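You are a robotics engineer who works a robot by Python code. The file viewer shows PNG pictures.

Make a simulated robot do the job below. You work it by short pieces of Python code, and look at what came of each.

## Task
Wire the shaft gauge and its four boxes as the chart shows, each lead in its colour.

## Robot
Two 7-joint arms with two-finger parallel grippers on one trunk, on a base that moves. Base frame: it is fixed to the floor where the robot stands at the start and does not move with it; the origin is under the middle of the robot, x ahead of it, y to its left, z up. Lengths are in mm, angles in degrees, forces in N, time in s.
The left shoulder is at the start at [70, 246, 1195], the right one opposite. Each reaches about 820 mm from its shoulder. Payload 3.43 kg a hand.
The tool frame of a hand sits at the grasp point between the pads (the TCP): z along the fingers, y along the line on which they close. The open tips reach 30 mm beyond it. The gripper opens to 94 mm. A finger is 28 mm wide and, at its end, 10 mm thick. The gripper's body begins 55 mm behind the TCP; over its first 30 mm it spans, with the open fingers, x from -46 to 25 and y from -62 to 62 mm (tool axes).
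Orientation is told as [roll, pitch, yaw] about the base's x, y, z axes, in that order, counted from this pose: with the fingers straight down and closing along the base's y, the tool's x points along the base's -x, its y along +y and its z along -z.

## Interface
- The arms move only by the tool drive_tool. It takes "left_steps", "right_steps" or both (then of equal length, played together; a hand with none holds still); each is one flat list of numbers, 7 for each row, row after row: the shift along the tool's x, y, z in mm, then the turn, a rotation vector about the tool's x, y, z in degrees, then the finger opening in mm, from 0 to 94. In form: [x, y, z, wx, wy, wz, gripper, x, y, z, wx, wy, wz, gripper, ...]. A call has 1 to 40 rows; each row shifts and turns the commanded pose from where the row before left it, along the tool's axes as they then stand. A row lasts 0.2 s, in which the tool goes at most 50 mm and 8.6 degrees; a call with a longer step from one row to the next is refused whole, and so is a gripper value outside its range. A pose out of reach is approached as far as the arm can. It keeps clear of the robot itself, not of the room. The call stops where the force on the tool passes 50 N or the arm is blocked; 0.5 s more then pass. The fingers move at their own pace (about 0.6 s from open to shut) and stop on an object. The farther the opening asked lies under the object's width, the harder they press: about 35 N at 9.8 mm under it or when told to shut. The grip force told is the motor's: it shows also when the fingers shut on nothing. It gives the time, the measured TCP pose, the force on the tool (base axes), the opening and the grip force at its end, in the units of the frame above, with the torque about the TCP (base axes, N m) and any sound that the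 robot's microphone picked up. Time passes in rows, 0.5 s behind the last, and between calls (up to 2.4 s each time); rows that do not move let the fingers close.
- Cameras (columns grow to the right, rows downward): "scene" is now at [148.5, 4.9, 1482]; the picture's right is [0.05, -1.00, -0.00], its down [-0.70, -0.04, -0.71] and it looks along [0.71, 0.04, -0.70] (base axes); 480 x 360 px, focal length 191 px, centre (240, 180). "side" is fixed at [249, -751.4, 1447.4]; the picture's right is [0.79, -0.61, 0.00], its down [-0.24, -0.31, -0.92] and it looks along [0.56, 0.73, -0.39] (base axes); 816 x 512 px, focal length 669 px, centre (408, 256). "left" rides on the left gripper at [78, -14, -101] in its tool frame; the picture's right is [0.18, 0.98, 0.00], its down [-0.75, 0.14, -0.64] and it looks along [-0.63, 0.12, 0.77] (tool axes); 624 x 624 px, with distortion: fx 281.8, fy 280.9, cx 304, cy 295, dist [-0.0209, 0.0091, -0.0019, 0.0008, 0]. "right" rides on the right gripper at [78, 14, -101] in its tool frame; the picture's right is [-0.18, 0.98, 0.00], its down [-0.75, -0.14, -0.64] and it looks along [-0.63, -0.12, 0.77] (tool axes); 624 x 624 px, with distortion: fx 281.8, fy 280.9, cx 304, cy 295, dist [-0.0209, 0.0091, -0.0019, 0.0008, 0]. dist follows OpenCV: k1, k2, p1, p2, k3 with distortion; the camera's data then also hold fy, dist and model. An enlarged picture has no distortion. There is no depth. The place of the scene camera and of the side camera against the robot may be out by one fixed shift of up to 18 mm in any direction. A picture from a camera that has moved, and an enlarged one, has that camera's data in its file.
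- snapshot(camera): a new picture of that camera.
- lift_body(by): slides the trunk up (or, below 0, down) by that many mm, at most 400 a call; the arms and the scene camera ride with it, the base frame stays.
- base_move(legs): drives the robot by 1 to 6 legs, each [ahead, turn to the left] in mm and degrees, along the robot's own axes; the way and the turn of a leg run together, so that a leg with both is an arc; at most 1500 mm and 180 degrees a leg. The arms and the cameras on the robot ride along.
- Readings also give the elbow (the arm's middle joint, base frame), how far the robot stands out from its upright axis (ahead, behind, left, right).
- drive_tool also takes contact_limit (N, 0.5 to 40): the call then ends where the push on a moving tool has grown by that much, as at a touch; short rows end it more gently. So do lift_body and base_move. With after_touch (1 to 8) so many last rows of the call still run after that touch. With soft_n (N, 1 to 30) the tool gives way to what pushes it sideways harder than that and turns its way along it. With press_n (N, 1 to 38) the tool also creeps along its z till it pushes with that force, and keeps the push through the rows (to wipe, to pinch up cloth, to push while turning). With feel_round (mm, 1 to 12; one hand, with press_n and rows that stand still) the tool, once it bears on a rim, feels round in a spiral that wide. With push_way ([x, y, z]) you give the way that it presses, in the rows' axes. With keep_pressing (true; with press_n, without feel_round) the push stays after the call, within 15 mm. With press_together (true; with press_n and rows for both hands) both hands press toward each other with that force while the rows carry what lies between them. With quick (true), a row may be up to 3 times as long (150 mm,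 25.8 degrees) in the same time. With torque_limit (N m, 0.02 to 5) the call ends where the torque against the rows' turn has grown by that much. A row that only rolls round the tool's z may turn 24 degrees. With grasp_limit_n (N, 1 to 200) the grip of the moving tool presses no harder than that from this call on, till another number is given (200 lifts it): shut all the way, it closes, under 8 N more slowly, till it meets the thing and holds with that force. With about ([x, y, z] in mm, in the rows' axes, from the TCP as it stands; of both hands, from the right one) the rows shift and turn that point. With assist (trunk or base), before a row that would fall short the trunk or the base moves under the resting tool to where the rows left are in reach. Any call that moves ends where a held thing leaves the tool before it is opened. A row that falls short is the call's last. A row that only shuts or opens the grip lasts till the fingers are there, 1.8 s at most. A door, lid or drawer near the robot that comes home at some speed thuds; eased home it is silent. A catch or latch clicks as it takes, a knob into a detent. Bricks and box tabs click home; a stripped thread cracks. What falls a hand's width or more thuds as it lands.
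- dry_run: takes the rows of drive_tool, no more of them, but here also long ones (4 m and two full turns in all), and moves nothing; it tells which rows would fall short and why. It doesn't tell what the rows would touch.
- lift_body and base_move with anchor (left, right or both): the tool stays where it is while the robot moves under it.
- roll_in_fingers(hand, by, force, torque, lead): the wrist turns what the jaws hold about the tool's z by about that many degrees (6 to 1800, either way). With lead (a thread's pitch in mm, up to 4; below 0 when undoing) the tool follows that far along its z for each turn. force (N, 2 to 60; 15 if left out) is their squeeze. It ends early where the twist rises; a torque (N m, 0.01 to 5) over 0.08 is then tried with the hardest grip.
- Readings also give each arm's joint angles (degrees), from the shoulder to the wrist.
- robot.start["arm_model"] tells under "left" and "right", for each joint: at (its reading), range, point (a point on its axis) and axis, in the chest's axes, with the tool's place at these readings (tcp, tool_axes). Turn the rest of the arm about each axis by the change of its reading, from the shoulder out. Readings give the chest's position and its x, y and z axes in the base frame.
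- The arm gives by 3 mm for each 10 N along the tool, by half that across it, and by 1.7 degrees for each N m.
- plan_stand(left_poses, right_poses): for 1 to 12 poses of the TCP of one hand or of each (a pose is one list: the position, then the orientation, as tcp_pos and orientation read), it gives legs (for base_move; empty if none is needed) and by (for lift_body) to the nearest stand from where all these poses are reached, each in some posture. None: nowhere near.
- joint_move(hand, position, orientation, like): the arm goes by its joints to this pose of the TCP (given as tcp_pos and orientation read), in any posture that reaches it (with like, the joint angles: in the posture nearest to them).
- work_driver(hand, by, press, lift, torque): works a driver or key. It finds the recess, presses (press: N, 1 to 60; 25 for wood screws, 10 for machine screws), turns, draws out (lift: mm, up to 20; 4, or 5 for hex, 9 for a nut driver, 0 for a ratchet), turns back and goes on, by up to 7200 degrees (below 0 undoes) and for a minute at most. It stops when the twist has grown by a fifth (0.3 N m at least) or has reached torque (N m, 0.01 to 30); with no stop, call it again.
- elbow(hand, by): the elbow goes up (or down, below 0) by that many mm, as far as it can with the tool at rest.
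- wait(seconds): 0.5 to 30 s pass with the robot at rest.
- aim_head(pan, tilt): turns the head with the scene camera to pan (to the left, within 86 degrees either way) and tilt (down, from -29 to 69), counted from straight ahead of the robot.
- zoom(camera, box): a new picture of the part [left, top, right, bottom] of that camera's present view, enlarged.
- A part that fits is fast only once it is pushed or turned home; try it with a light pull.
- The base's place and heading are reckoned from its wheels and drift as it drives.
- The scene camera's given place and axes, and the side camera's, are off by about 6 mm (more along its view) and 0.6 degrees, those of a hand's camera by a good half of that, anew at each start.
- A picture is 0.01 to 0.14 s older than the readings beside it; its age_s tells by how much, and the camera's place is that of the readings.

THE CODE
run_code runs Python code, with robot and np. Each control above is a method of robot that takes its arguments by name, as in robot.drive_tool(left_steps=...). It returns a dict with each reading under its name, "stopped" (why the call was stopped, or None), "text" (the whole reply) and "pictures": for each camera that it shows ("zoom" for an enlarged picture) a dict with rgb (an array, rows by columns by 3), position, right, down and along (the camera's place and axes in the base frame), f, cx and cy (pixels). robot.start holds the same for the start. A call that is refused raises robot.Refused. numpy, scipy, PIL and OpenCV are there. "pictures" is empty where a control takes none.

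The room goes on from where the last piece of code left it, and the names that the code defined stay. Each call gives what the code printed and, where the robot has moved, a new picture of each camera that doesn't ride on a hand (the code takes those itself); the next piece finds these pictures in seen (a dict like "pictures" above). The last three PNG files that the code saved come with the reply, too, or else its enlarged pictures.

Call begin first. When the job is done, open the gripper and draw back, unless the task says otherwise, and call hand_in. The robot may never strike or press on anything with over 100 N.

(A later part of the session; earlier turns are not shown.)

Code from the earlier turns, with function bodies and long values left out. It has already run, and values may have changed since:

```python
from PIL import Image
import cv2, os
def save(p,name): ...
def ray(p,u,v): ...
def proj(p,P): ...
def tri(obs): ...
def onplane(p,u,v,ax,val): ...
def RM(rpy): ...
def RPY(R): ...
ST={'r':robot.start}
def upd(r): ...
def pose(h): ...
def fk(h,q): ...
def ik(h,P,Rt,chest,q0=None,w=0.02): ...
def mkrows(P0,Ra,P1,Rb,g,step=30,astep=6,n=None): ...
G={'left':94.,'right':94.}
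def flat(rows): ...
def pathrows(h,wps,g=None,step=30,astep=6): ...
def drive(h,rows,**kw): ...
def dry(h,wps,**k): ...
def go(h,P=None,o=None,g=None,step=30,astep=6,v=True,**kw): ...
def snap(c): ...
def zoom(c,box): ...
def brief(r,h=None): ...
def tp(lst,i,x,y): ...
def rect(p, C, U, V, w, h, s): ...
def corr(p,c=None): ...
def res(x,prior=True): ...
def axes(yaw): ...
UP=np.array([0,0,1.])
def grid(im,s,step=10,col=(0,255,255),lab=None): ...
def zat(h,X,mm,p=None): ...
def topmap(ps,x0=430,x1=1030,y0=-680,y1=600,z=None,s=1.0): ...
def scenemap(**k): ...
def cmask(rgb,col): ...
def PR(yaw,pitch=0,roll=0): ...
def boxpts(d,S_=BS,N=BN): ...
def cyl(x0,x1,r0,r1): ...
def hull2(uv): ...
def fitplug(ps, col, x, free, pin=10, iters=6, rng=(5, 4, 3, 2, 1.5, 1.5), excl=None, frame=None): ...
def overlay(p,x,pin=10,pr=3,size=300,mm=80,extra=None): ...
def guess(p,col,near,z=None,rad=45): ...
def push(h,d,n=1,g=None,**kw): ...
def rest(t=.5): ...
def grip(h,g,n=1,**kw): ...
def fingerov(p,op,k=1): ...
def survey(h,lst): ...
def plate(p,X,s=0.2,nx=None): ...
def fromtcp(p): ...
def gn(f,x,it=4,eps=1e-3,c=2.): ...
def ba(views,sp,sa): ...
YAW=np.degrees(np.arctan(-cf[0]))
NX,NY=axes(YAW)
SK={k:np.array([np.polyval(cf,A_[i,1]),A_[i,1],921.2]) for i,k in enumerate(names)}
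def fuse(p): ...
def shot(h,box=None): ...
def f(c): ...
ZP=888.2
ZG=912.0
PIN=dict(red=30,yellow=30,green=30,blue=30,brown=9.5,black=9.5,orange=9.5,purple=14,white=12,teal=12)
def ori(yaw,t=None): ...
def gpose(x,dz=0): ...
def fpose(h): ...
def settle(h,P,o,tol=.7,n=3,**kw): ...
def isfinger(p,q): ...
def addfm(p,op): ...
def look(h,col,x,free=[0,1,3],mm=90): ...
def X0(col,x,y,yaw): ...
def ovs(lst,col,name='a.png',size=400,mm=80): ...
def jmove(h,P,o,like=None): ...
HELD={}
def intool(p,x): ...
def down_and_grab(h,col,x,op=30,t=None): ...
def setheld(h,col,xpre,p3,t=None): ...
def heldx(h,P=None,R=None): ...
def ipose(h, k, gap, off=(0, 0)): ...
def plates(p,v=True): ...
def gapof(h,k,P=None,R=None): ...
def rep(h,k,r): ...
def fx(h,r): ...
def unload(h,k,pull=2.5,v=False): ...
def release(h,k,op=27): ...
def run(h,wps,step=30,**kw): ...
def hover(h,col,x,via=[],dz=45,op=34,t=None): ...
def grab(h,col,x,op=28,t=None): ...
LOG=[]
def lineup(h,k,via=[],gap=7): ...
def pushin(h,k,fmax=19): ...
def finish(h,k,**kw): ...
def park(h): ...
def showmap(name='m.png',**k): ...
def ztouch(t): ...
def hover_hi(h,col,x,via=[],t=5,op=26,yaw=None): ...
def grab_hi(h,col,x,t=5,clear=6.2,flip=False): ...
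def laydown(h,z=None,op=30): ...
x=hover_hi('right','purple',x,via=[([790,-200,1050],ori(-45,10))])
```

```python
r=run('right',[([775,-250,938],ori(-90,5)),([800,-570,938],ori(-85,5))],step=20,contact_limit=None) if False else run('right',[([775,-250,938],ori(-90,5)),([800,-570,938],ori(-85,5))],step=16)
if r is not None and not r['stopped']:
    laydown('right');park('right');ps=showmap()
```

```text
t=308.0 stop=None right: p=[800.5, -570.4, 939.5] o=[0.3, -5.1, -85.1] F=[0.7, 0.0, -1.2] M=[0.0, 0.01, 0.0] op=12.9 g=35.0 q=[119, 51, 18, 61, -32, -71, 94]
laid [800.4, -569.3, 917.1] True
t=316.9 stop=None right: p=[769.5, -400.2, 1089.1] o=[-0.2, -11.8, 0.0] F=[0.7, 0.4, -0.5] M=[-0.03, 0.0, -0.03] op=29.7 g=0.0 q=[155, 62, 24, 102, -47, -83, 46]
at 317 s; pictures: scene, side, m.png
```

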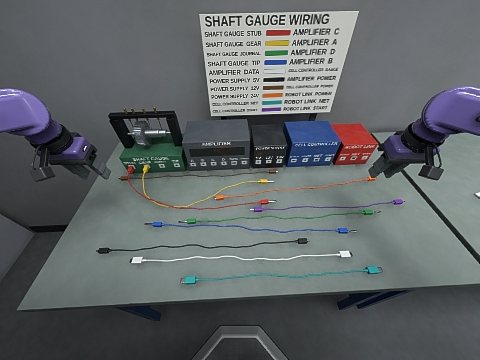

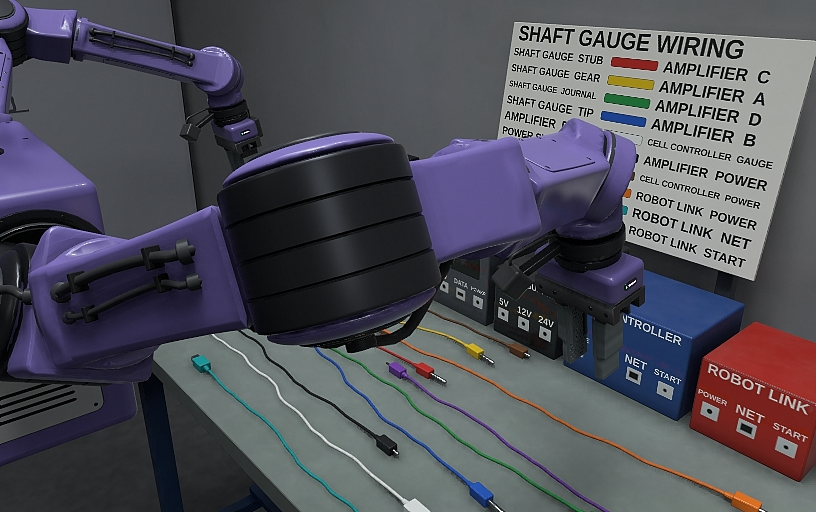

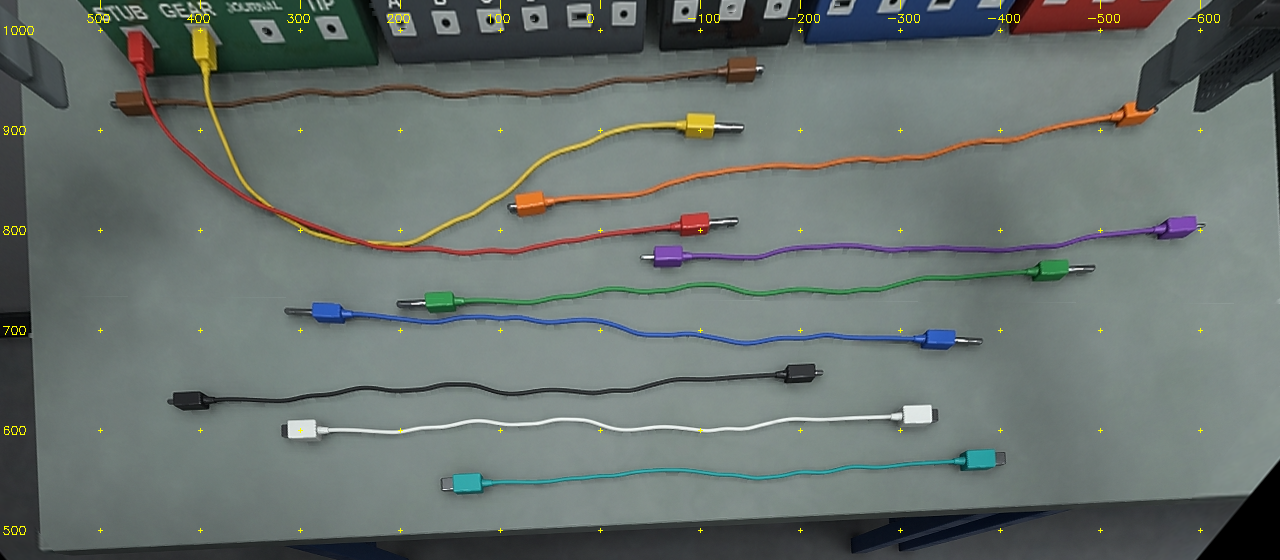

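```python
def find(col,near,yaw,ps_=None):
    best=None
    for p in (ps_ or ps)[1:]+(ps_ or ps)[:1]:
        uv=proj(p,[*near,ZP])
        if 25<uv[0]<455 and 25<uv[1]<335:
            g=guess(p,col,near,z=ZP)
            if g is not None: best=g;break
    print('found',col,best);return X0(col,*(best if best is not None else near),yaw)
x=find('green',(727,161),91)
x=hover_hi('left','green',x,via=[([760,260,1040],ori(45,10))])
if x is not None:
    grab_hi('left','green',x)
    r=run('left',[([750,250,938],ori(90,5)),([752,440,938],ori(90,5))],step=16)
    if r is not None and not r['stopped']:
        laydown('left');P,R=pose('left')
        x=hover('left','green',X0('green',P[0],P[1]+2,90))
```

```text
found green [726.3  158.12]
t=321.7 stop=None left: p=[727.6, 153.8, 945.6] o=[-0.1, -5.0, 91.1] F=[0.0, -0.4, 0.4] M=[-0.01, -0.02, -0.02] op=25.7 g=0.1 q=[139, -2, 16, 107, -12, -43, 135]
fit green [725.46 155.78 888.2   93.57   0.     0.  ] 0.21 59
grip 13.0 34.9 [725.8, 152.8, 916.2]
t=336.6 stop=None left: p=[750.8, 441.0, 938.1] o=[0.1, -5.2, 90.1] F=[0.4, 0.1, -0.3] M=[0.05, 0.0, 0.0] op=13.0 g=34.6 q=[138, 31, -5, 95, -24, -49, 106]
laid [750.9, 439.5, 917.5] True
t=343.2 stop=None left: p=[752.5, 429.3, 955.8] o=[0.1, -21.8, 90.0] F=[-0.3, -0.7, 0.3] M=[-0.01, 0.01, 0.0] op=33.6 g=0.1 q=[138, 11, -10, 100, -28, -43, 119]
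fit green [750.97 444.2  888.2   90.93   0.     0.  ] 0.21 59
every row is in reach
at 344 s; pictures: scene, side, b.png, a.png
```

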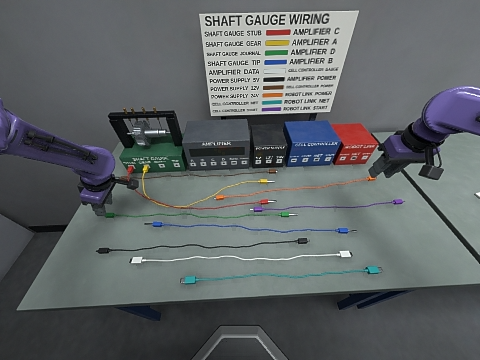

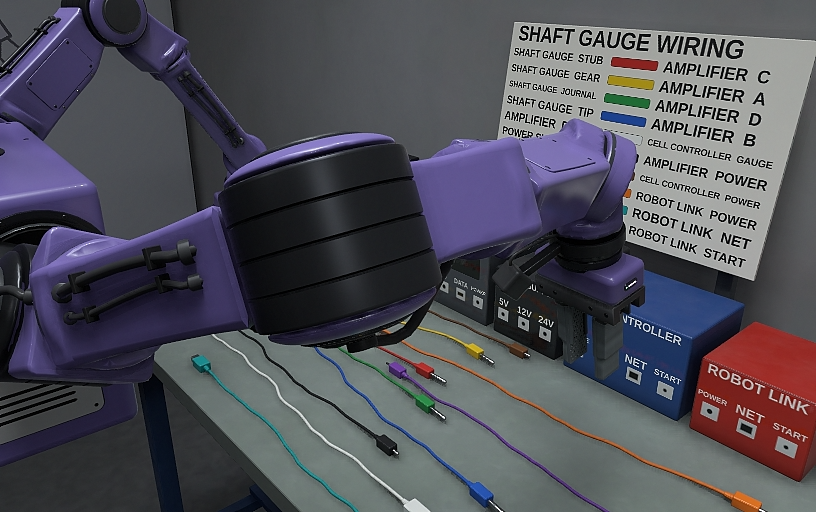

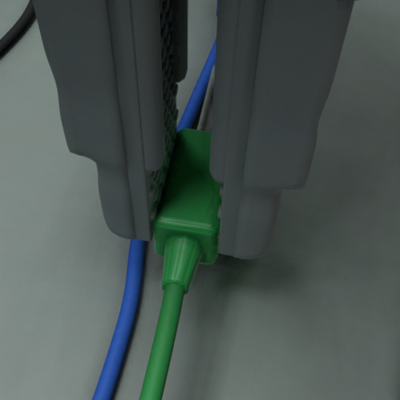

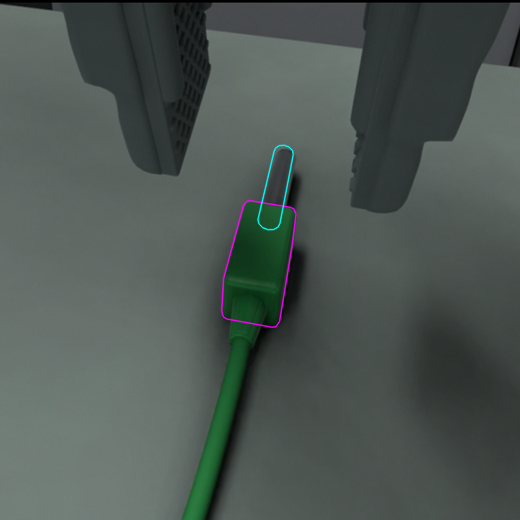

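```python
if grab('left','green',x):
    os.replace('a.png','g.png')
    if lineup('left','JOURNAL',via=[([830,400,970],ori(65)),([860,330,970],ori(25))]):
        if pushin('left','JOURNAL'): finish('left','JOURNAL');park('left');ps=showmap()
```

```text
fit green [750.84 442.61 888.2   91.31   0.     0.  ] 0.33 54
fit green [750.45 443.26 888.2   91.04   0.     0.  ] 0.3 53
touch [750.3, 428.6, 912.8] [-0.4, 0.0, 0.7] True
grip 12.7 34.8
held ahead/left/up [ 15.5  -0.  -24.7]
t=363.2 stop=None left: p=[864.6, 307.0, 957.1] o=[0.4, -21.9, 2.4] F=[0.1, 0.5, -0.1] M=[0.01, -0.02, -0.03] op=12.7 g=34.7 q=[130, 30, 18, 92, -55, -36, 49]
plates (left,up) {'TIP': [0.0, -0.5], 'A': [-0.0, -0.6], 'B': [1.0, -1.2]}
lateral error [-0.6  0.6] F [-0.2, 0.9, -0.5]
[-34.0 F0][-32.4 F0][-28.8 F1][-28.8 F1][-26.3 F1][-25.9 F1][-21.5 F2][-16.7 F3][-13.4 F3][-11.0 F8][-7.8 F9][-5.9 F8][-1.3 F8 snap][0.6 F9][0.6 F14][0.6 F17]
t 378.8 face [0.6 0.6 1. ] F [-17.   -0.6   0.9] op 12.7 stop  {}
pull [2.4 1.3 0.7] face [0.6 0.5 0.8]
t 381.9 face [0.6 0.4 0.8] F [0.8 1.6 0.9] op 12.7 stop  {}
seated offset (ahead,left,up) [0.9 0.9 0. ] 0.14 46
t=389.7 stop=None left: p=[770.9, 397.6, 1088.7] o=[0.3, -12.0, -0.5] F=[0.6, 0.2, -0.7] M=[0.0, -0.01, 0.02] op=49.9 g=0.1 q=[161, 50, 10, 102, -39, -70, 37]
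at 390 s; pictures: scene, side, g.png, a.png, m.png
```

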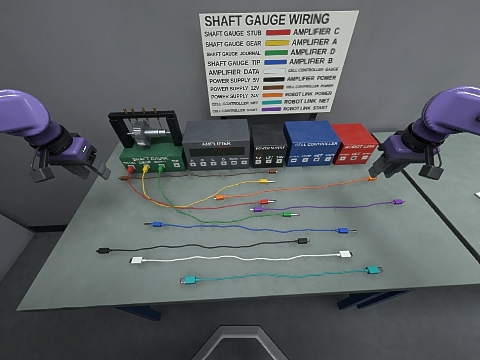

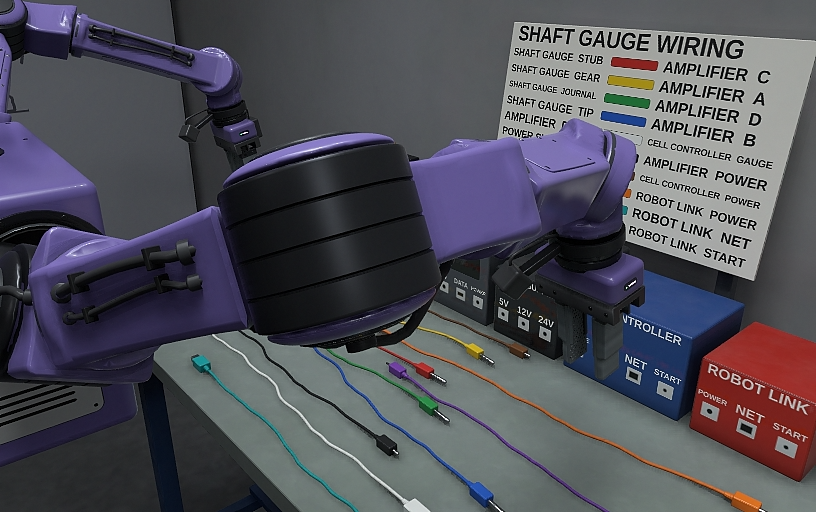

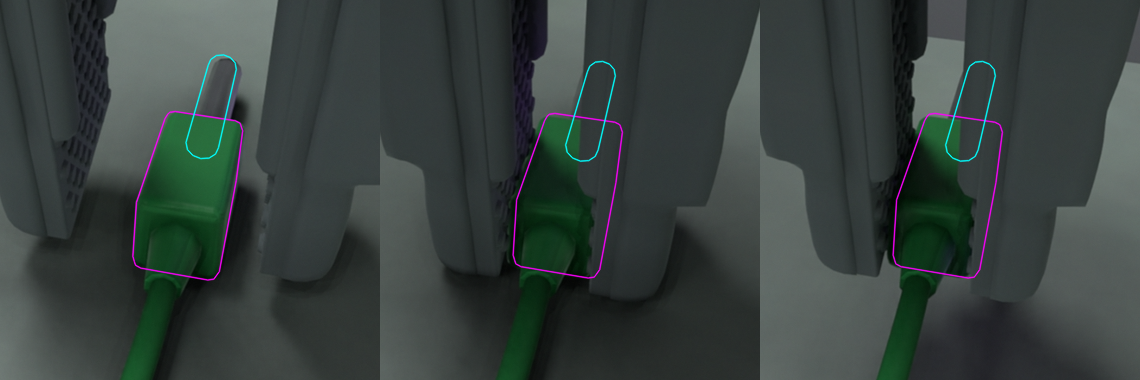

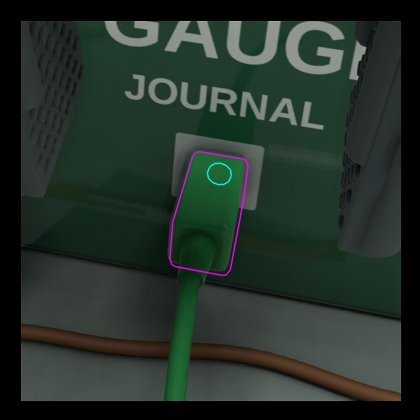

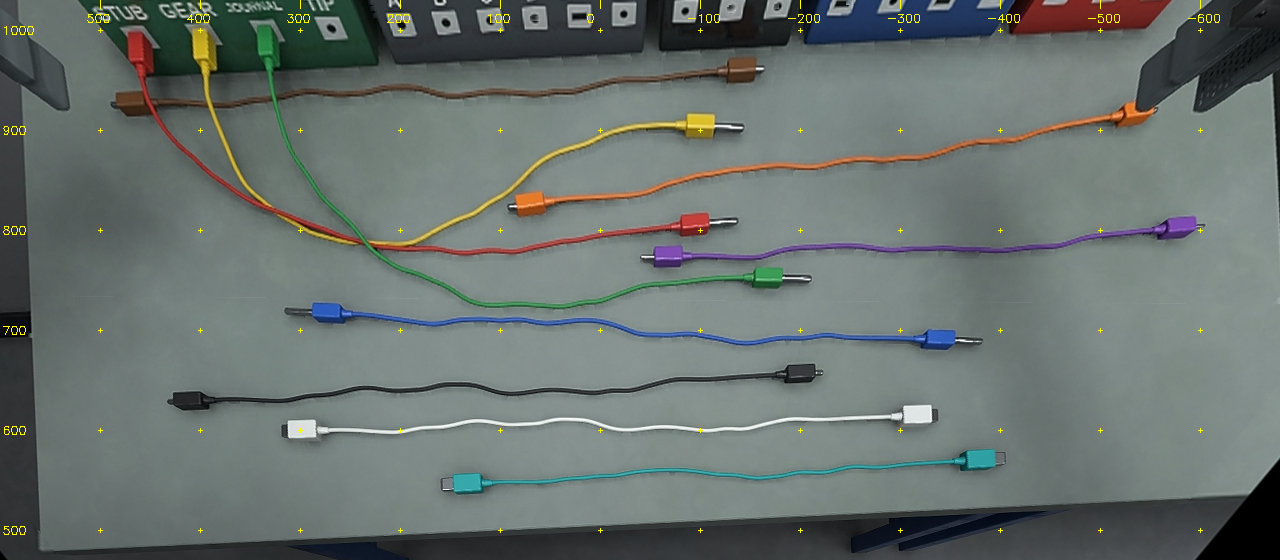

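```python
x=hover('left','blue',find('blue',(714,272),88),via=[([750,320,1040],ori(45))])
if x is not None and grab('left','blue',x):
    os.replace('a.png','g.png')
    if lineup('left','TIP',via=[([712,430,945],ori(88)),([810,370,975],ori(60)),([860,280,975],ori(25))]):
        if pushin('left','TIP'): finish('left','TIP');park('left');ps=showmap()
```

```text
found blue [715.42 269.44]
t=393.8 stop=None left: p=[713.1, 257.6, 957.3] o=[-0.1, -22.0, 88.3] F=[-0.2, -0.2, -0.2] M=[0.0, 0.02, 0.02] op=33.8 g=0.0 q=[143, -5, 8, 113, -25, -45, 140]
fit blue [714.76 268.5  888.2   87.9    0.     0.  ] 0.12 59
every row is in reach
fit blue [715.16 268.47 888.2   87.59   0.     0.  ] 0.2 54
touch [714.2, 254.0, 912.5] [-0.4, 0.2, 1.0] True
grip 12.9 34.8
held ahead/left/up [ 14.23   0.   -24.7 ]
t=411.8 stop=None left: p=[867.9, 246.9, 956.3] o=[0.0, -22.0, 2.7] F=[0.7, -0.2, -0.7] M=[0.05, 0.02, -0.01] op=12.9 g=34.9 q=[127, 24, 22, 92, -58, -37, 58]
plates (left,up) {'A': [0.7, -0.1], 'B': [0.7, -0.1], 'C': [0.7, -0.2]}
lateral error [0.4 0.1] F [0.3, -0.1, -0.5]
[-35.3 F0][-31.7 F1][-30.4 F0][-27.1 F1][-25.9 F-0][-22.6 F-1][-18.5 F3][-13.9 F3][-11.3 F7][-10.0 F10][-4.7 F9][-3.2 F9][-0.9 F8 snap][0.8 F8][0.9 F13][0.8 F18]
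t 431.5 face [ 0.8 -1.   0.5] F [-18.1  -0.4  -1.7] op 12.9 stop  {}
pull [ 3.8 -0.6  0.2] face [ 0.7 -1.1  0.2]
t 434.9 face [ 0.7 -1.1  0.3] F [ 1.2 -0.7 -0.1] op 12.9 stop  {}
seated offset (ahead,left,up) [0.3 1.  0. ] 0.07 61
t=443.0 stop=None left: p=[771.5, 398.1, 1090.4] o=[0.1, -11.9, -0.2] F=[0.2, 0.2, -0.9] M=[0.04, -0.02, 0.0] op=50.0 g=0.0 q=[160, 52, 12, 102, -40, -72, 39]
at 443 s; pictures: scene, side, g.png, a.png, m.png
```

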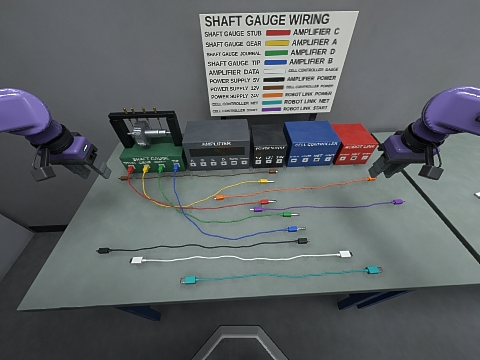

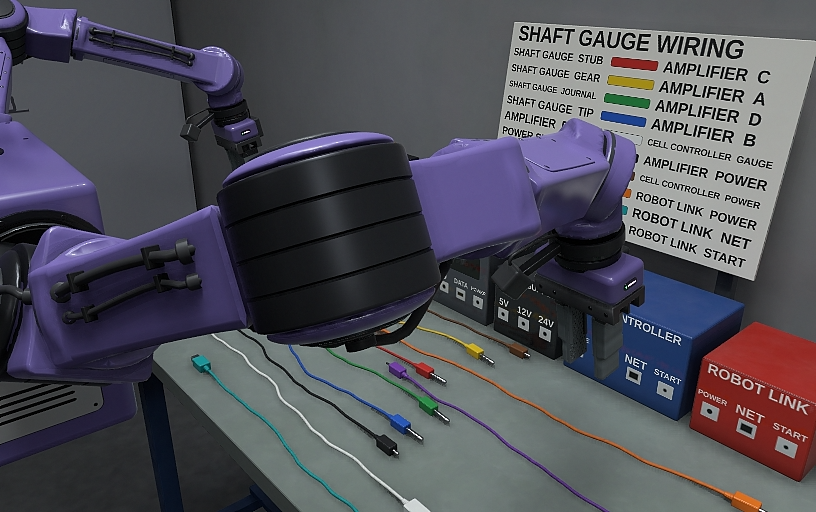

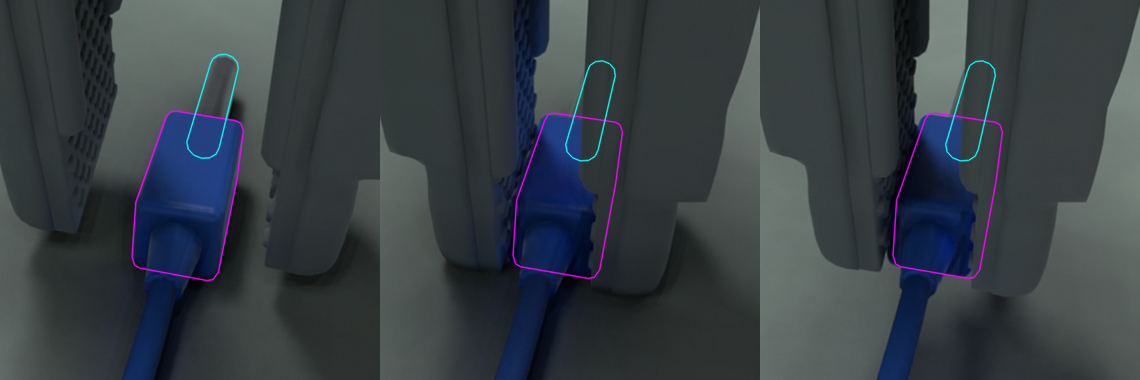

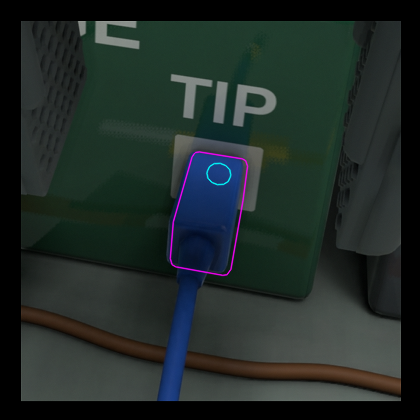

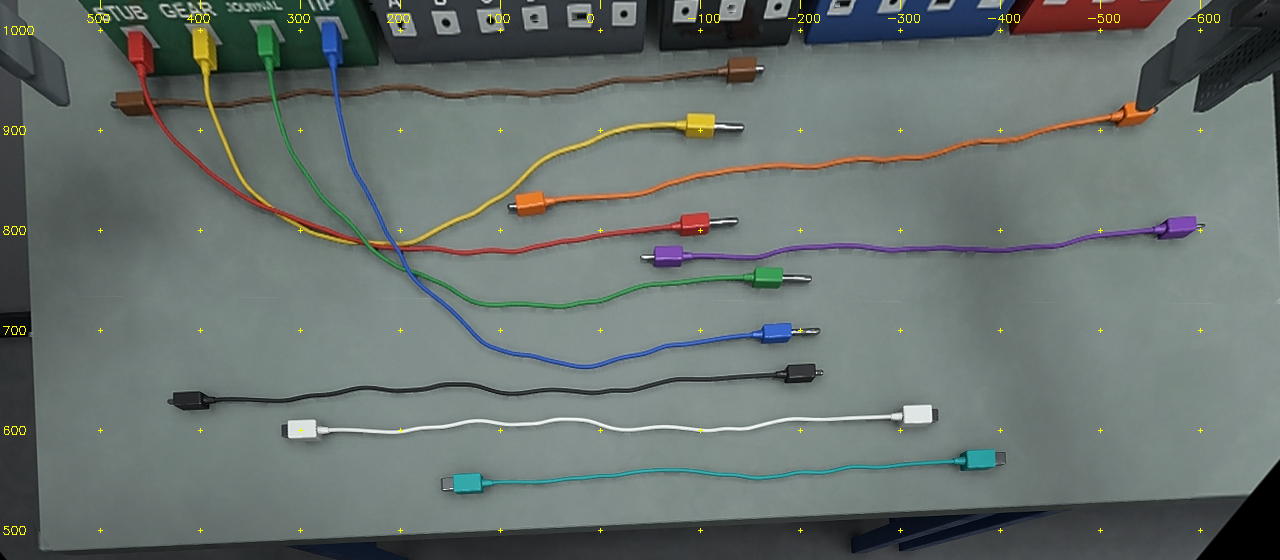

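```python
def best(h,P,o,bx,bz=1196,by=2):
    out=[]
    for q0 in ([120,10,40,80,-30,-60,0],[110,0,70,70,-40,-70,60],[130,30,10,90,-30,-50,120],[100,10,90,60,-60,-70,-60]):
        q,e=ik(h,np.array(P,float),RM(o),np.array([bx,by,bz]),q0,w=.01);out.append((round(e,1),q.round(0).astype(int).tolist()))
    return min(out)
for bx in (256,320,350):
    print(bx)
    for h,P,o in [('left',[903,-83,913],ori(-90)),('left',[805,-81,913],ori(-86)),('left',[750,-151,913],ori(-90)),('left',[695,-161,913],ori(-88)),('left',[946,59,946],ori(2.7)),('right',[910,-515,913],ori(-81)),('right',[905,-640,913],ori(-85)),('right',[973,-526,946],ori(2.7)),('right',[956,-141,915],[0,0,-87])]:
        print('  ',h,P,best(h,P,o,bx))
```

```text
256
   left [903, -83, 913] (np.float64(11.3), [80, -18, 81, 11, -43, -80, -43])
   left [805, -81, 913] (np.float64(0.0), [88, 7, 74, 68, -57, -64, -13])
   left [750, -151, 913] (np.float64(0.0), [89, -1, 72, 70, 88, 62, 140])
   left [695, -161, 913] (np.float64(0.0), [93, -1, 70, 82, -66, -57, 7])
   left [946, 59, 946] (np.float64(0.0), [98, 4, 57, 52, -63, -65, 70])
   right [910, -515, 913] (np.float64(0.0), [90, 6, -53, 32, -161, 69, -141])
   right [905, -640, 913] (np.float64(30.6), [84, 33, 35, 11, -34, -70, 84])
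   right [973, -526, 946] (np.float64(15.4), [84, 32, 72, 11, -42, -69, -8])
   right [956, -141, 915] (np.float64(13.2), [86, -6, 37, 11, -12, -90, 126])
320
   left [903, -83, 913] (np.float64(0.0), [85, 1, 77, 53, -51, -70, -25])
   left [805, -81, 913] (np.float64(0.0), [92, 13, 70, 86, -65, -58, -1])
   left [750, -151, 913] (np.float64(0.0), [93, 2, 70, 86, -67, -57, 6])
   left [695, -161, 913] (np.float64(0.0), [97, 0, 67, 95, -74, -53, 20])
   left [946, 59, 946] (np.float64(0.0), [111, 8, 46, 77, -65, -56, 83])
   right [910, -515, 913] (np.float64(0.0), [113, 40, 21, 65, -53, -64, 113])
   right [905, -640, 913] (np.float64(0.0), [92, 18, -49, 35, -161, 63, -149])
   right [973, -526, 946] (np.float64(0.0), [91, 55, 72, 50, -57, -65, 7])
   right [956, -141, 915] (np.float64(0.0), [103, 8, 39, 54, -26, -74, 136])
350
   left [903, -83, 913] (np.float64(0.0), [87, 6, 76, 65, -55, -67, -18])
   left [805, -81, 913] (np.float64(0.0), [94, 14, 69, 93, -68, -56, 5])
   left [750, -151, 913] (np.float64(0.0), [95, 2, 69, 92, -70, -54, 12])
   left [695, -161, 913] (np.float64(0.0), [95, 0, 69, 100, -79, -55, 28])
   left [946, 59, 946] (np.float64(0.0), [114, 10, 46, 85, -69, -55, 89])
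   right [910, -515, 913] (np.float64(0.0), [119, 12, -20, 76, -4, -39, 83])
   right [905, -640, 913] (np.float64(0.0), [100, 15, -46, 51, -161, 53, -152])
   right [973, -526, 946] (np.float64(0.0), [94, 63, 71, 62, -61, -64, 12])
   right [956, -141, 915] (np.float64(0.0), [111, 9, 33, 67, -24, -65, 136])
at 443 s; pictures: none, as the robot has not moved
```

```python
r=upd(robot.base_move(legs=[[70,0]]));print(r['stopped'],r['robot x, y, heading'],r['time_s'])
SK0={k:v.copy() for k,v in SK.items()};YAW0=YAW;USED={'GEAR','STUB','JOURNAL','TIP'}
def setrow(t):
    global SK,YAW,NX,NY
    Rz=PR(t[2]);c=np.array([976.8,0,0])
    SK={k:Rz@(v-c)+c+[t[0],t[1],t[3]] for k,v in SK0.items()};YAW=YAW0+t[2];NX,NY=axes(YAW);ST['row']=np.array(t)
setrow([0,0,0,0])
def reloc(views):
    for it in range(2):
        obs=[]
        for p in views:
            for k,X in SK.items():
                if k not in USED and np.linalg.norm(X-p['position'])<330:
                    a=plate(p,X)
                    if a: obs.append((p,k,proj(p,a[0])))
        t0=ST['row'].copy()
        def f(t):
            setrow(t);return np.r_[np.concatenate([(proj(p,SK[k])-uv)/.6 for p,k,uv in obs]),(t[:2]-t0[:2])/8,(t[2]-t0[2])/.4,t[3]/.4]
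        t,r_,sd=gn(f,t0);setrow(t)
    print('row',t,'sd',sd,'n',len(obs),'rms px',np.sqrt(np.mean(r_[:-4]**2))*.6)
vs=survey('left',[([850,170,1000],[0,-30,-15]),([860,90,990],[0,-30,0])]);park('left')
vs+=survey('right',[([870,-420,1000],[0,-30,0]),([860,-300,1000],[0,-25,25]),([870,-160,990],[0,-30,-20])])
reloc(vs);print([ (i,plates(p,False)) for i,p in enumerate(vs)][1])
```

```text
None [325.6, 0.5, 0.0] 444.7
t=453.0 stop=None left: p=[769.6, 397.0, 1089.3] o=[-0.1, -12.0, -0.2] F=[-0.4, -0.6, 0.3] M=[-0.02, -0.01, -0.01] op=94.2 g=0.1 q=[171, 85, 21, 118, -53, -106, 62]
row [ 1.38 -0.08 -0.13 -0.35] sd [0.34 0.11 0.06 0.17] n 23 rms px 0.5347666391706799
(1, {'B': array([0.69, 0.47]), 'C': array([0.53, 0.49]), 'D': array([0.32, 0.54])})
at 460 s; pictures: scene, side
```

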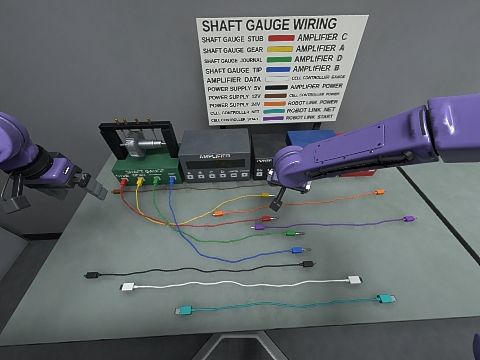

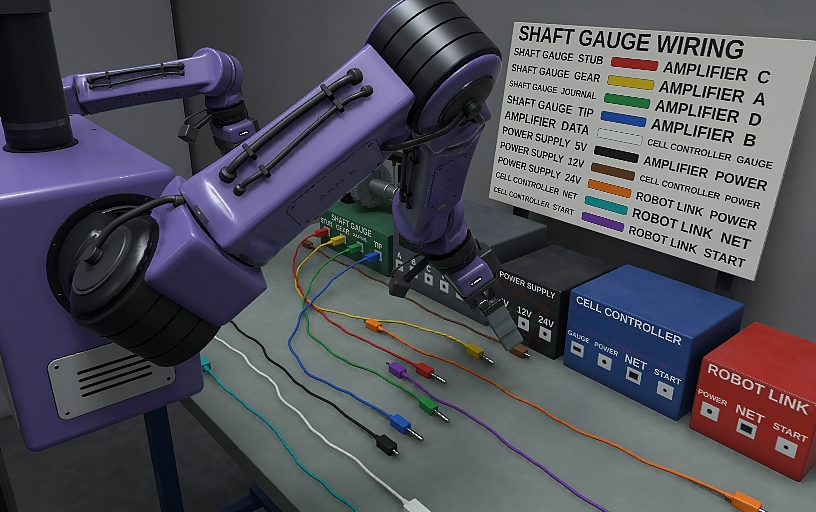

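```python
def park(h):
    P,R=pose(h);y=RPY(R)[2]
    if P[0]>850: go(h,[min(P[0],850),P[1],max(P[2],1010)],None,v=False)
    return run(h,[([ST['r']['robot x, y, heading'][0]+500,420 if h=='left' else -420,1080],ori(0,12))])
x=hover('right','orange',X0('orange',914.3,-529.3,-81.2),via=[([860,-400,1040],ori(-40))])
if x is not None and grab('right','orange',x):
    os.replace('a.png','g.png')
    print(dry('right',[([900,-640,945],ori(-85)),([880,-540,1020],ori(-50)),([890,-440,990],ori(-10))])['text'])
```

```text
t=463.8 stop=None right: p=[913.3, -516.5, 957.8] o=[-0.2, -22.0, -81.2] F=[0.6, 0.7, 0.2] M=[0.0, -0.01, -0.01] op=33.5 g=0.1 q=[121, 38, 16, 68, -48, -67, 112]
fit orange [ 914.18 -531.68  888.2   -81.51    0.      0.  ] 0.47 58
every row is in reach
fit orange [ 914.22 -530.52  888.2   -81.29    0.      0.  ] 0.17 55
touch [911.6, -517.0, 914.3] [0.4, -0.5, -0.5] True
grip 12.8 35.0
held ahead/left/up [ 12.49   0.   -24.7 ]
every row is in reach
at 477 s; pictures: scene, side, g.png
```

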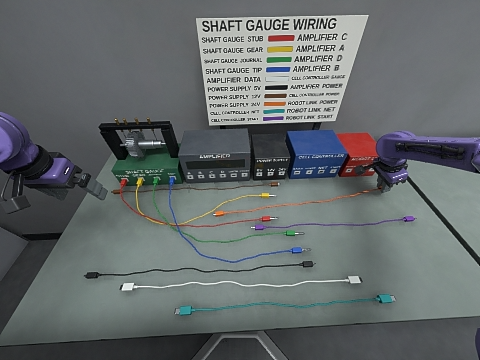

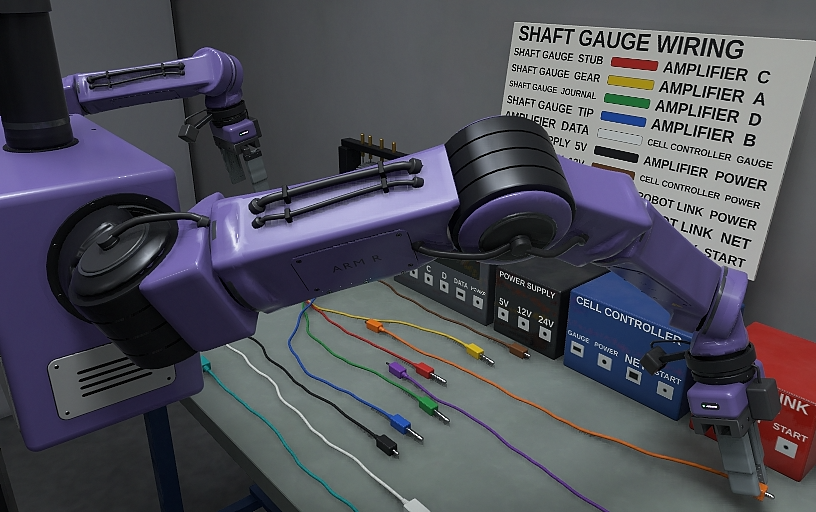

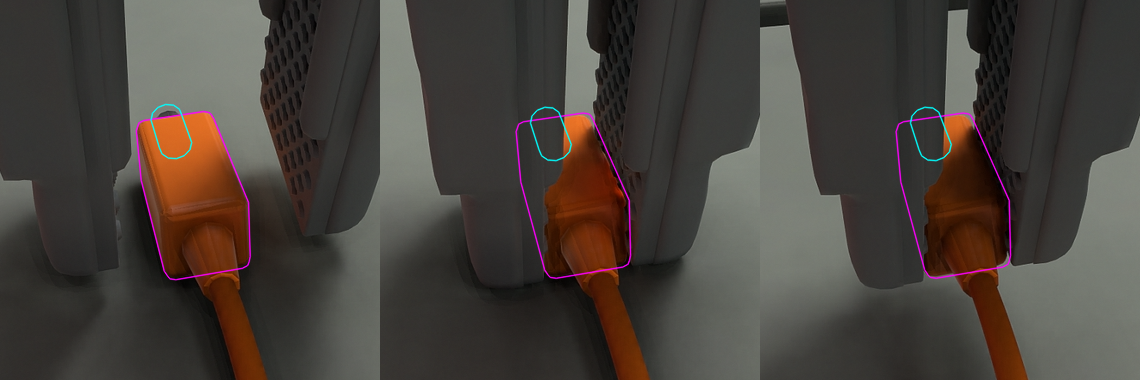

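```python
_finish=finish
def finish(h,k,**kw):
    _finish(h,k,**kw);USED.add(k)
if lineup('right','RPOW',via=[([900,-640,945],ori(-85)),([880,-540,1020],ori(-50)),([890,-440,990],ori(-10))]):
    if pushin('right','RPOW'): finish('right','RPOW');park('right');ps=showmap()
```

```text
t=481.6 stop=None right: p=[924.1, -436.3, 957.8] o=[-0.3, -22.2, 2.3] F=[-0.7, -0.1, -0.5] M=[-0.04, 0.02, -0.02] op=12.8 g=35.1 q=[124, 57, 31, 85, -61, -49, 28]
plates (left,up) {'CPOW': [-0.4, 1.1], 'CNET': [-0.4, 1.1], 'CSTART': [-0.6, 1.1], 'RSTART': [-0.1, 1.1]}
lateral error [-0.8 -0.3] F [0.0, -0.1, 0.1]
[-11.9 F0][-10.3 F-0][-8.5 F2][-8.7 F2][-5.9 F4][-4.9 F6][-4.9 F8][-4.0 F11][-1.0 F8 snap][1.1 F10][1.0 F13][1.0 F18]
t 496.9 face [1.  0.2 1.8] F [-17.8  -1.2   1.4] op 12.8 stop  {}
pull [ 5.7 -1.6  0.2] face [1.  0.2 1.7]
t 500.8 face [1.  0.2 1.7] F [-0.7 -0.2  1.3] op 12.8 stop  {}
seated offset (ahead,left,up) [0.5 0.4 0. ] 0.11 62
t=508.1 stop=None right: p=[826.4, -422.1, 1081.2] o=[0.2, -11.8, -0.1] F=[-0.5, 0.4, 0.6] M=[-0.02, 0.01, 0.0] op=49.9 g=0.1 q=[158, 69, 22, 103, -50, -86, 46]
at 508 s; pictures: scene, side, a.png, m.png
```

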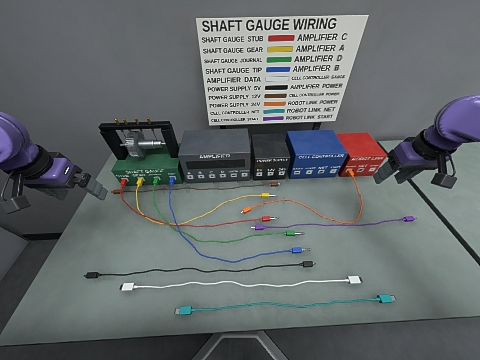

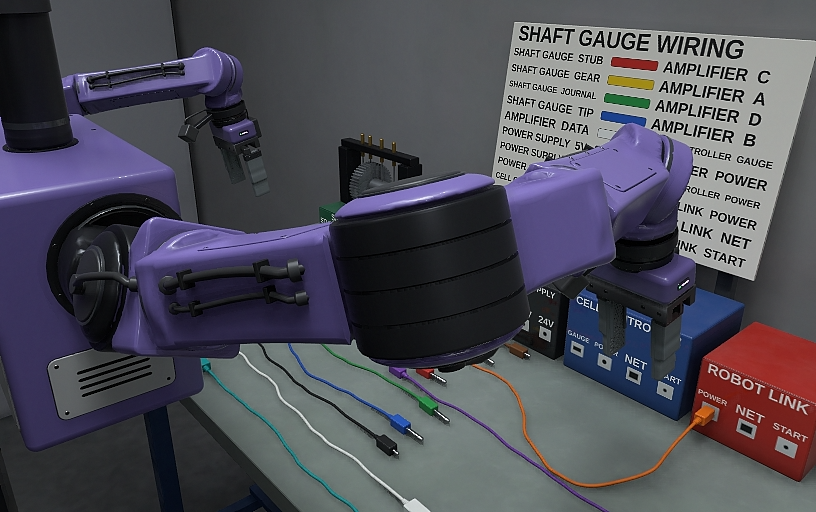

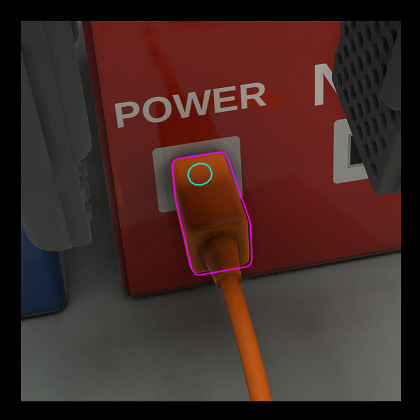

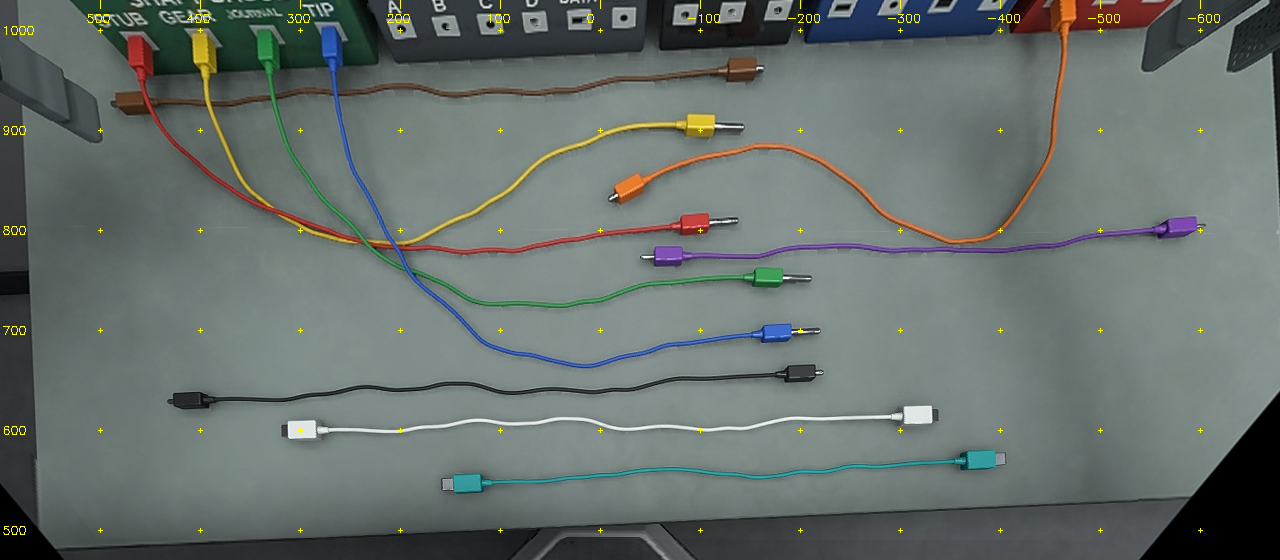

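```python
x=hover('left','yellow',find('yellow',(903,-98),-91),via=[([830,200,1060],ori(-40)),([860,0,1030],ori(-80))])
if x is not None and grab('left','yellow',x):
    os.replace('a.png','g.png')
    if lineup('left','A',via=[([895,-60,990],ori(-80)),([880,100,1000],ori(-30))]):
        if pushin('left','A'): finish('left','A');park('left');ps=showmap()
```

```text
found yellow [902.28 -98.31]
t=512.7 stop=None left: p=[902.5, -86.6, 956.0] o=[0.2, -22.1, -91.3] F=[-0.2, 0.5, 0.4] M=[0.01, 0.01, 0.01] op=34.7 g=0.0 q=[95, 2, 69, 57, -40, -69, -25]
fit yellow [ 902.96 -102.46  888.2   -92.54    0.      0.  ] 0.07 59
every row is in reach
fit yellow [ 903.71 -100.84  888.2   -92.36    0.      0.  ] 0.09 54
fit yellow [ 904.5  -100.28  888.2   -92.25    0.      0.  ] 0.12 54
touch [903.8, -86.1, 912.5] [0.7, 0.1, 0.5] True
grip 12.7 35.4
held ahead/left/up [ 13.69  -0.   -24.7 ]
t=532.7 stop=None left: p=[873.6, 180.5, 957.0] o=[-0.3, -21.9, 2.8] F=[0.1, 0.7, 1.0] M=[0.0, -0.02, -0.03] op=12.7 g=35.0 q=[136, 12, 19, 107, -63, -28, 76]
plates (left,up) {'B': [-0.8, -0.5], 'C': [-0.8, -0.5], 'D': [-0.8, -0.5]}
lateral error [-0.  -1.6] F [-0.2, 0.7, 0.3]
[-33.6 F-1][-30.4 F-0][-30.6 F-1][-29.4 F2][-27.0 F2][-23.7 F1][-22.0 F2][-16.8 F1][-15.4 F4][-12.3 F10][-6.7 F8][-5.0 F8][-2.5 F9][-1.4 F9 snap][-1.4 F12][-1.5 F16]
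t 552.1 face [-1.5 -0.2  1.3] F [-15.9   0.3   2.1] op 12.7 stop  {}
pull [ 4.2 -0.9  2.8] face [-1.1 -0.4  1.1]
t 555.4 face [-1.1 -0.4  1.1] F [ 2.6 -0.5  2.4] op 12.7 stop  {}
seated offset (ahead,left,up) [-0.7  1.   0. ] 0.15 61
t=563.8 stop=None left: p=[826.0, 419.8, 1080.9] o=[-0.1, -11.8, -0.1] F=[0.4, 0.0, 0.5] M=[-0.01, 0.01, 0.01] op=49.8 g=0.1 q=[165, 53, 6, 103, -40, -71, 35]
at 564 s; pictures: scene, side, g.png, a.png, m.png
```

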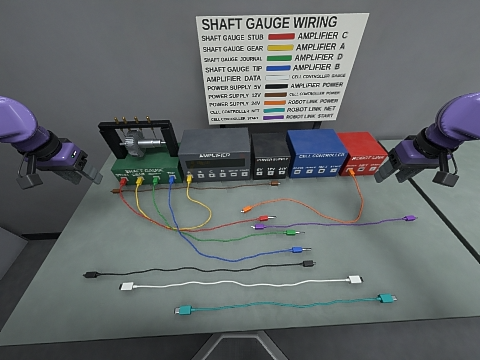

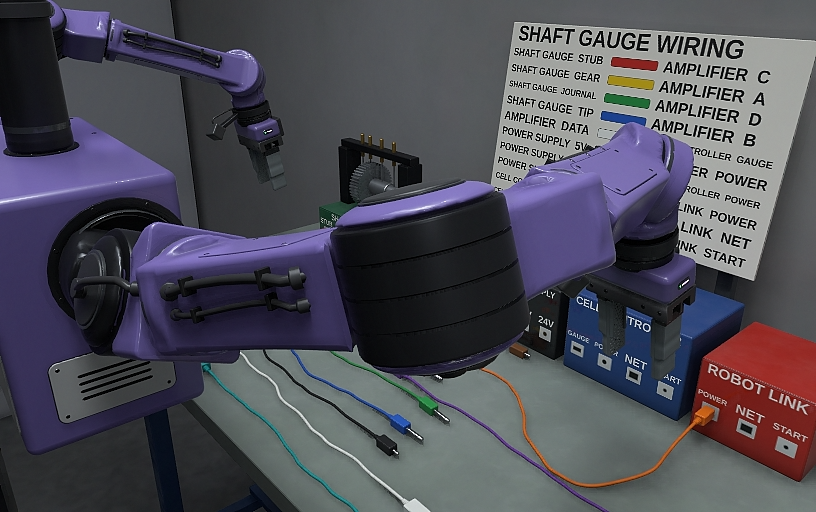

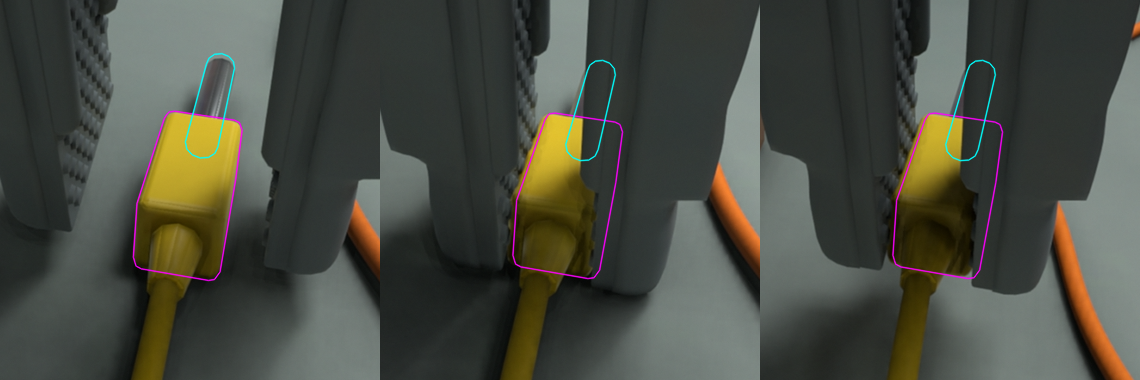

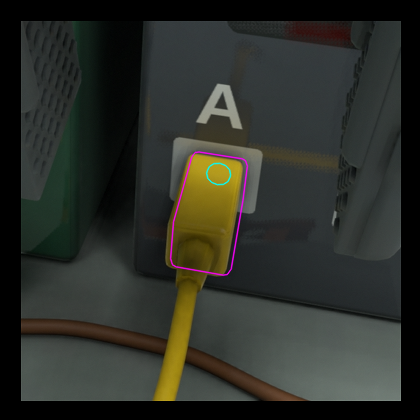

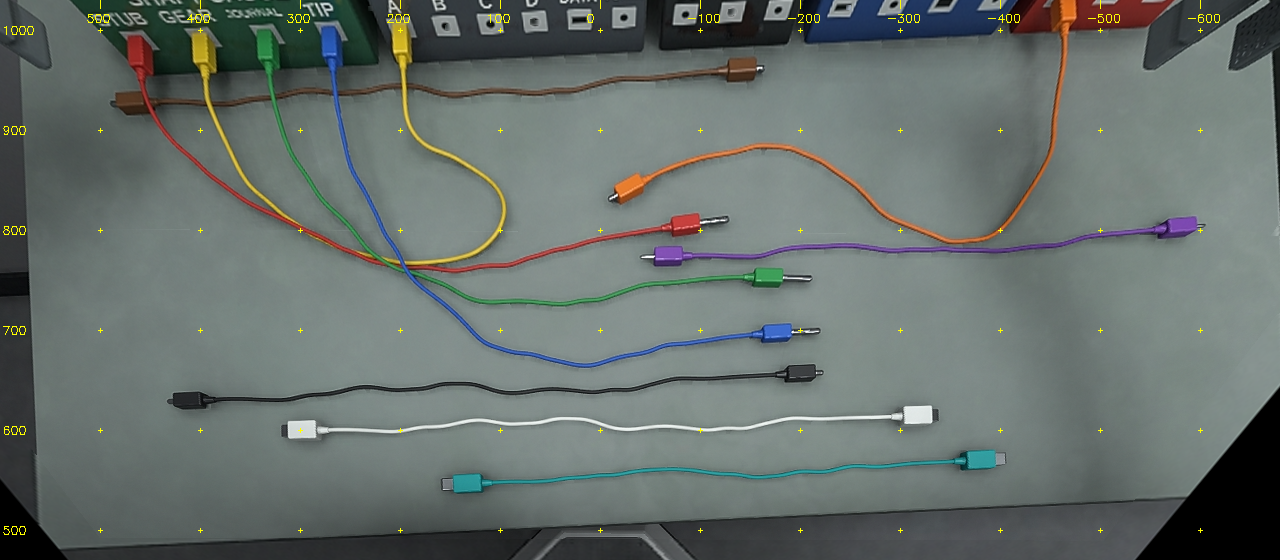

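```python
x=hover('left','red',find('red',(804,-85),-81),via=[([810,200,1060],ori(-40)),([810,0,1030],ori(-80))])
if x is not None and grab('left','red',x,op=22):
    os.replace('a.png','g.png')
    if lineup('left','C',via=[([810,-40,990],ori(-70)),([860,60,1000],ori(-25))]):
        if pushin('left','C'): finish('left','C');park('left');ps=showmap()
```

```text
found red [803.21 -84.33]
t=568.4 stop=None left: p=[802.7, -70.3, 953.8] o=[0.1, -22.0, -81.2] F=[0.3, -0.8, 0.1] M=[0.0, -0.03, -0.02] op=33.6 g=0.0 q=[114, 8, 54, 93, -47, -43, -4]
fit red [804.71 -85.94 888.2  -81.87   0.     0.  ] 0.14 59
every row is in reach
fit red [805.4  -86.32 888.2  -81.6    0.     0.  ] 0.23 53
touch [802.1, -72.8, 913.1] [1.0, 0.3, 0.9] True
grip 12.8 35.0
held ahead/left/up [ 14.14   0.   -24.7 ]
t=584.1 stop=None left: p=[881.0, 96.1, 956.8] o=[0.0, -22.0, 2.4] F=[-0.5, 0.4, -0.4] M=[0.0, 0.01, 0.0] op=12.8 g=35.4 q=[138, -10, 18, 100, -34, -23, 63]
plates (left,up) {'D': [0.1, 0.3], 'DATA': [0.1, 0.4], 'APOW': [0.1, 0.4]}
lateral error [-0.4 -0.4] F [-0.2, 0.4, 0.3]
[-32.2 F-0][-31.5 F-0][-29.4 F1][-28.6 F3][-24.4 F1][-21.5 F3][-19.5 F2][-14.7 F3][-13.1 F6][-10.5 F11][-5.9 F8][-4.0 F7][-0.6 F9 snap][-0.2 F11][-0.5 F14][-0.6 F18]
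t 603.4 face [-0.6  0.3  0.9] F [-18.4  -0.5   2.3] op 12.8 stop  {}
pull [ 4.3 -0.4  0.6] face [0.3 0.4 1. ]
t 607.5 face [0.3 0.4 1. ] F [ 2.8 -1.1  0.5] op 12.8 stop  {}
seated offset (ahead,left,up) [-0.   0.7  0. ] 0.06 60
t=616.6 stop=None left: p=[825.3, 419.4, 1078.7] o=[-0.2, -11.7, -0.1] F=[0.3, -0.5, -0.1] M=[0.01, 0.0, 0.02] op=50.0 g=0.0 q=[166, 42, -3, 104, -30, -61, 25]
at 617 s; pictures: scene, side, g.png, a.png, m.png
```

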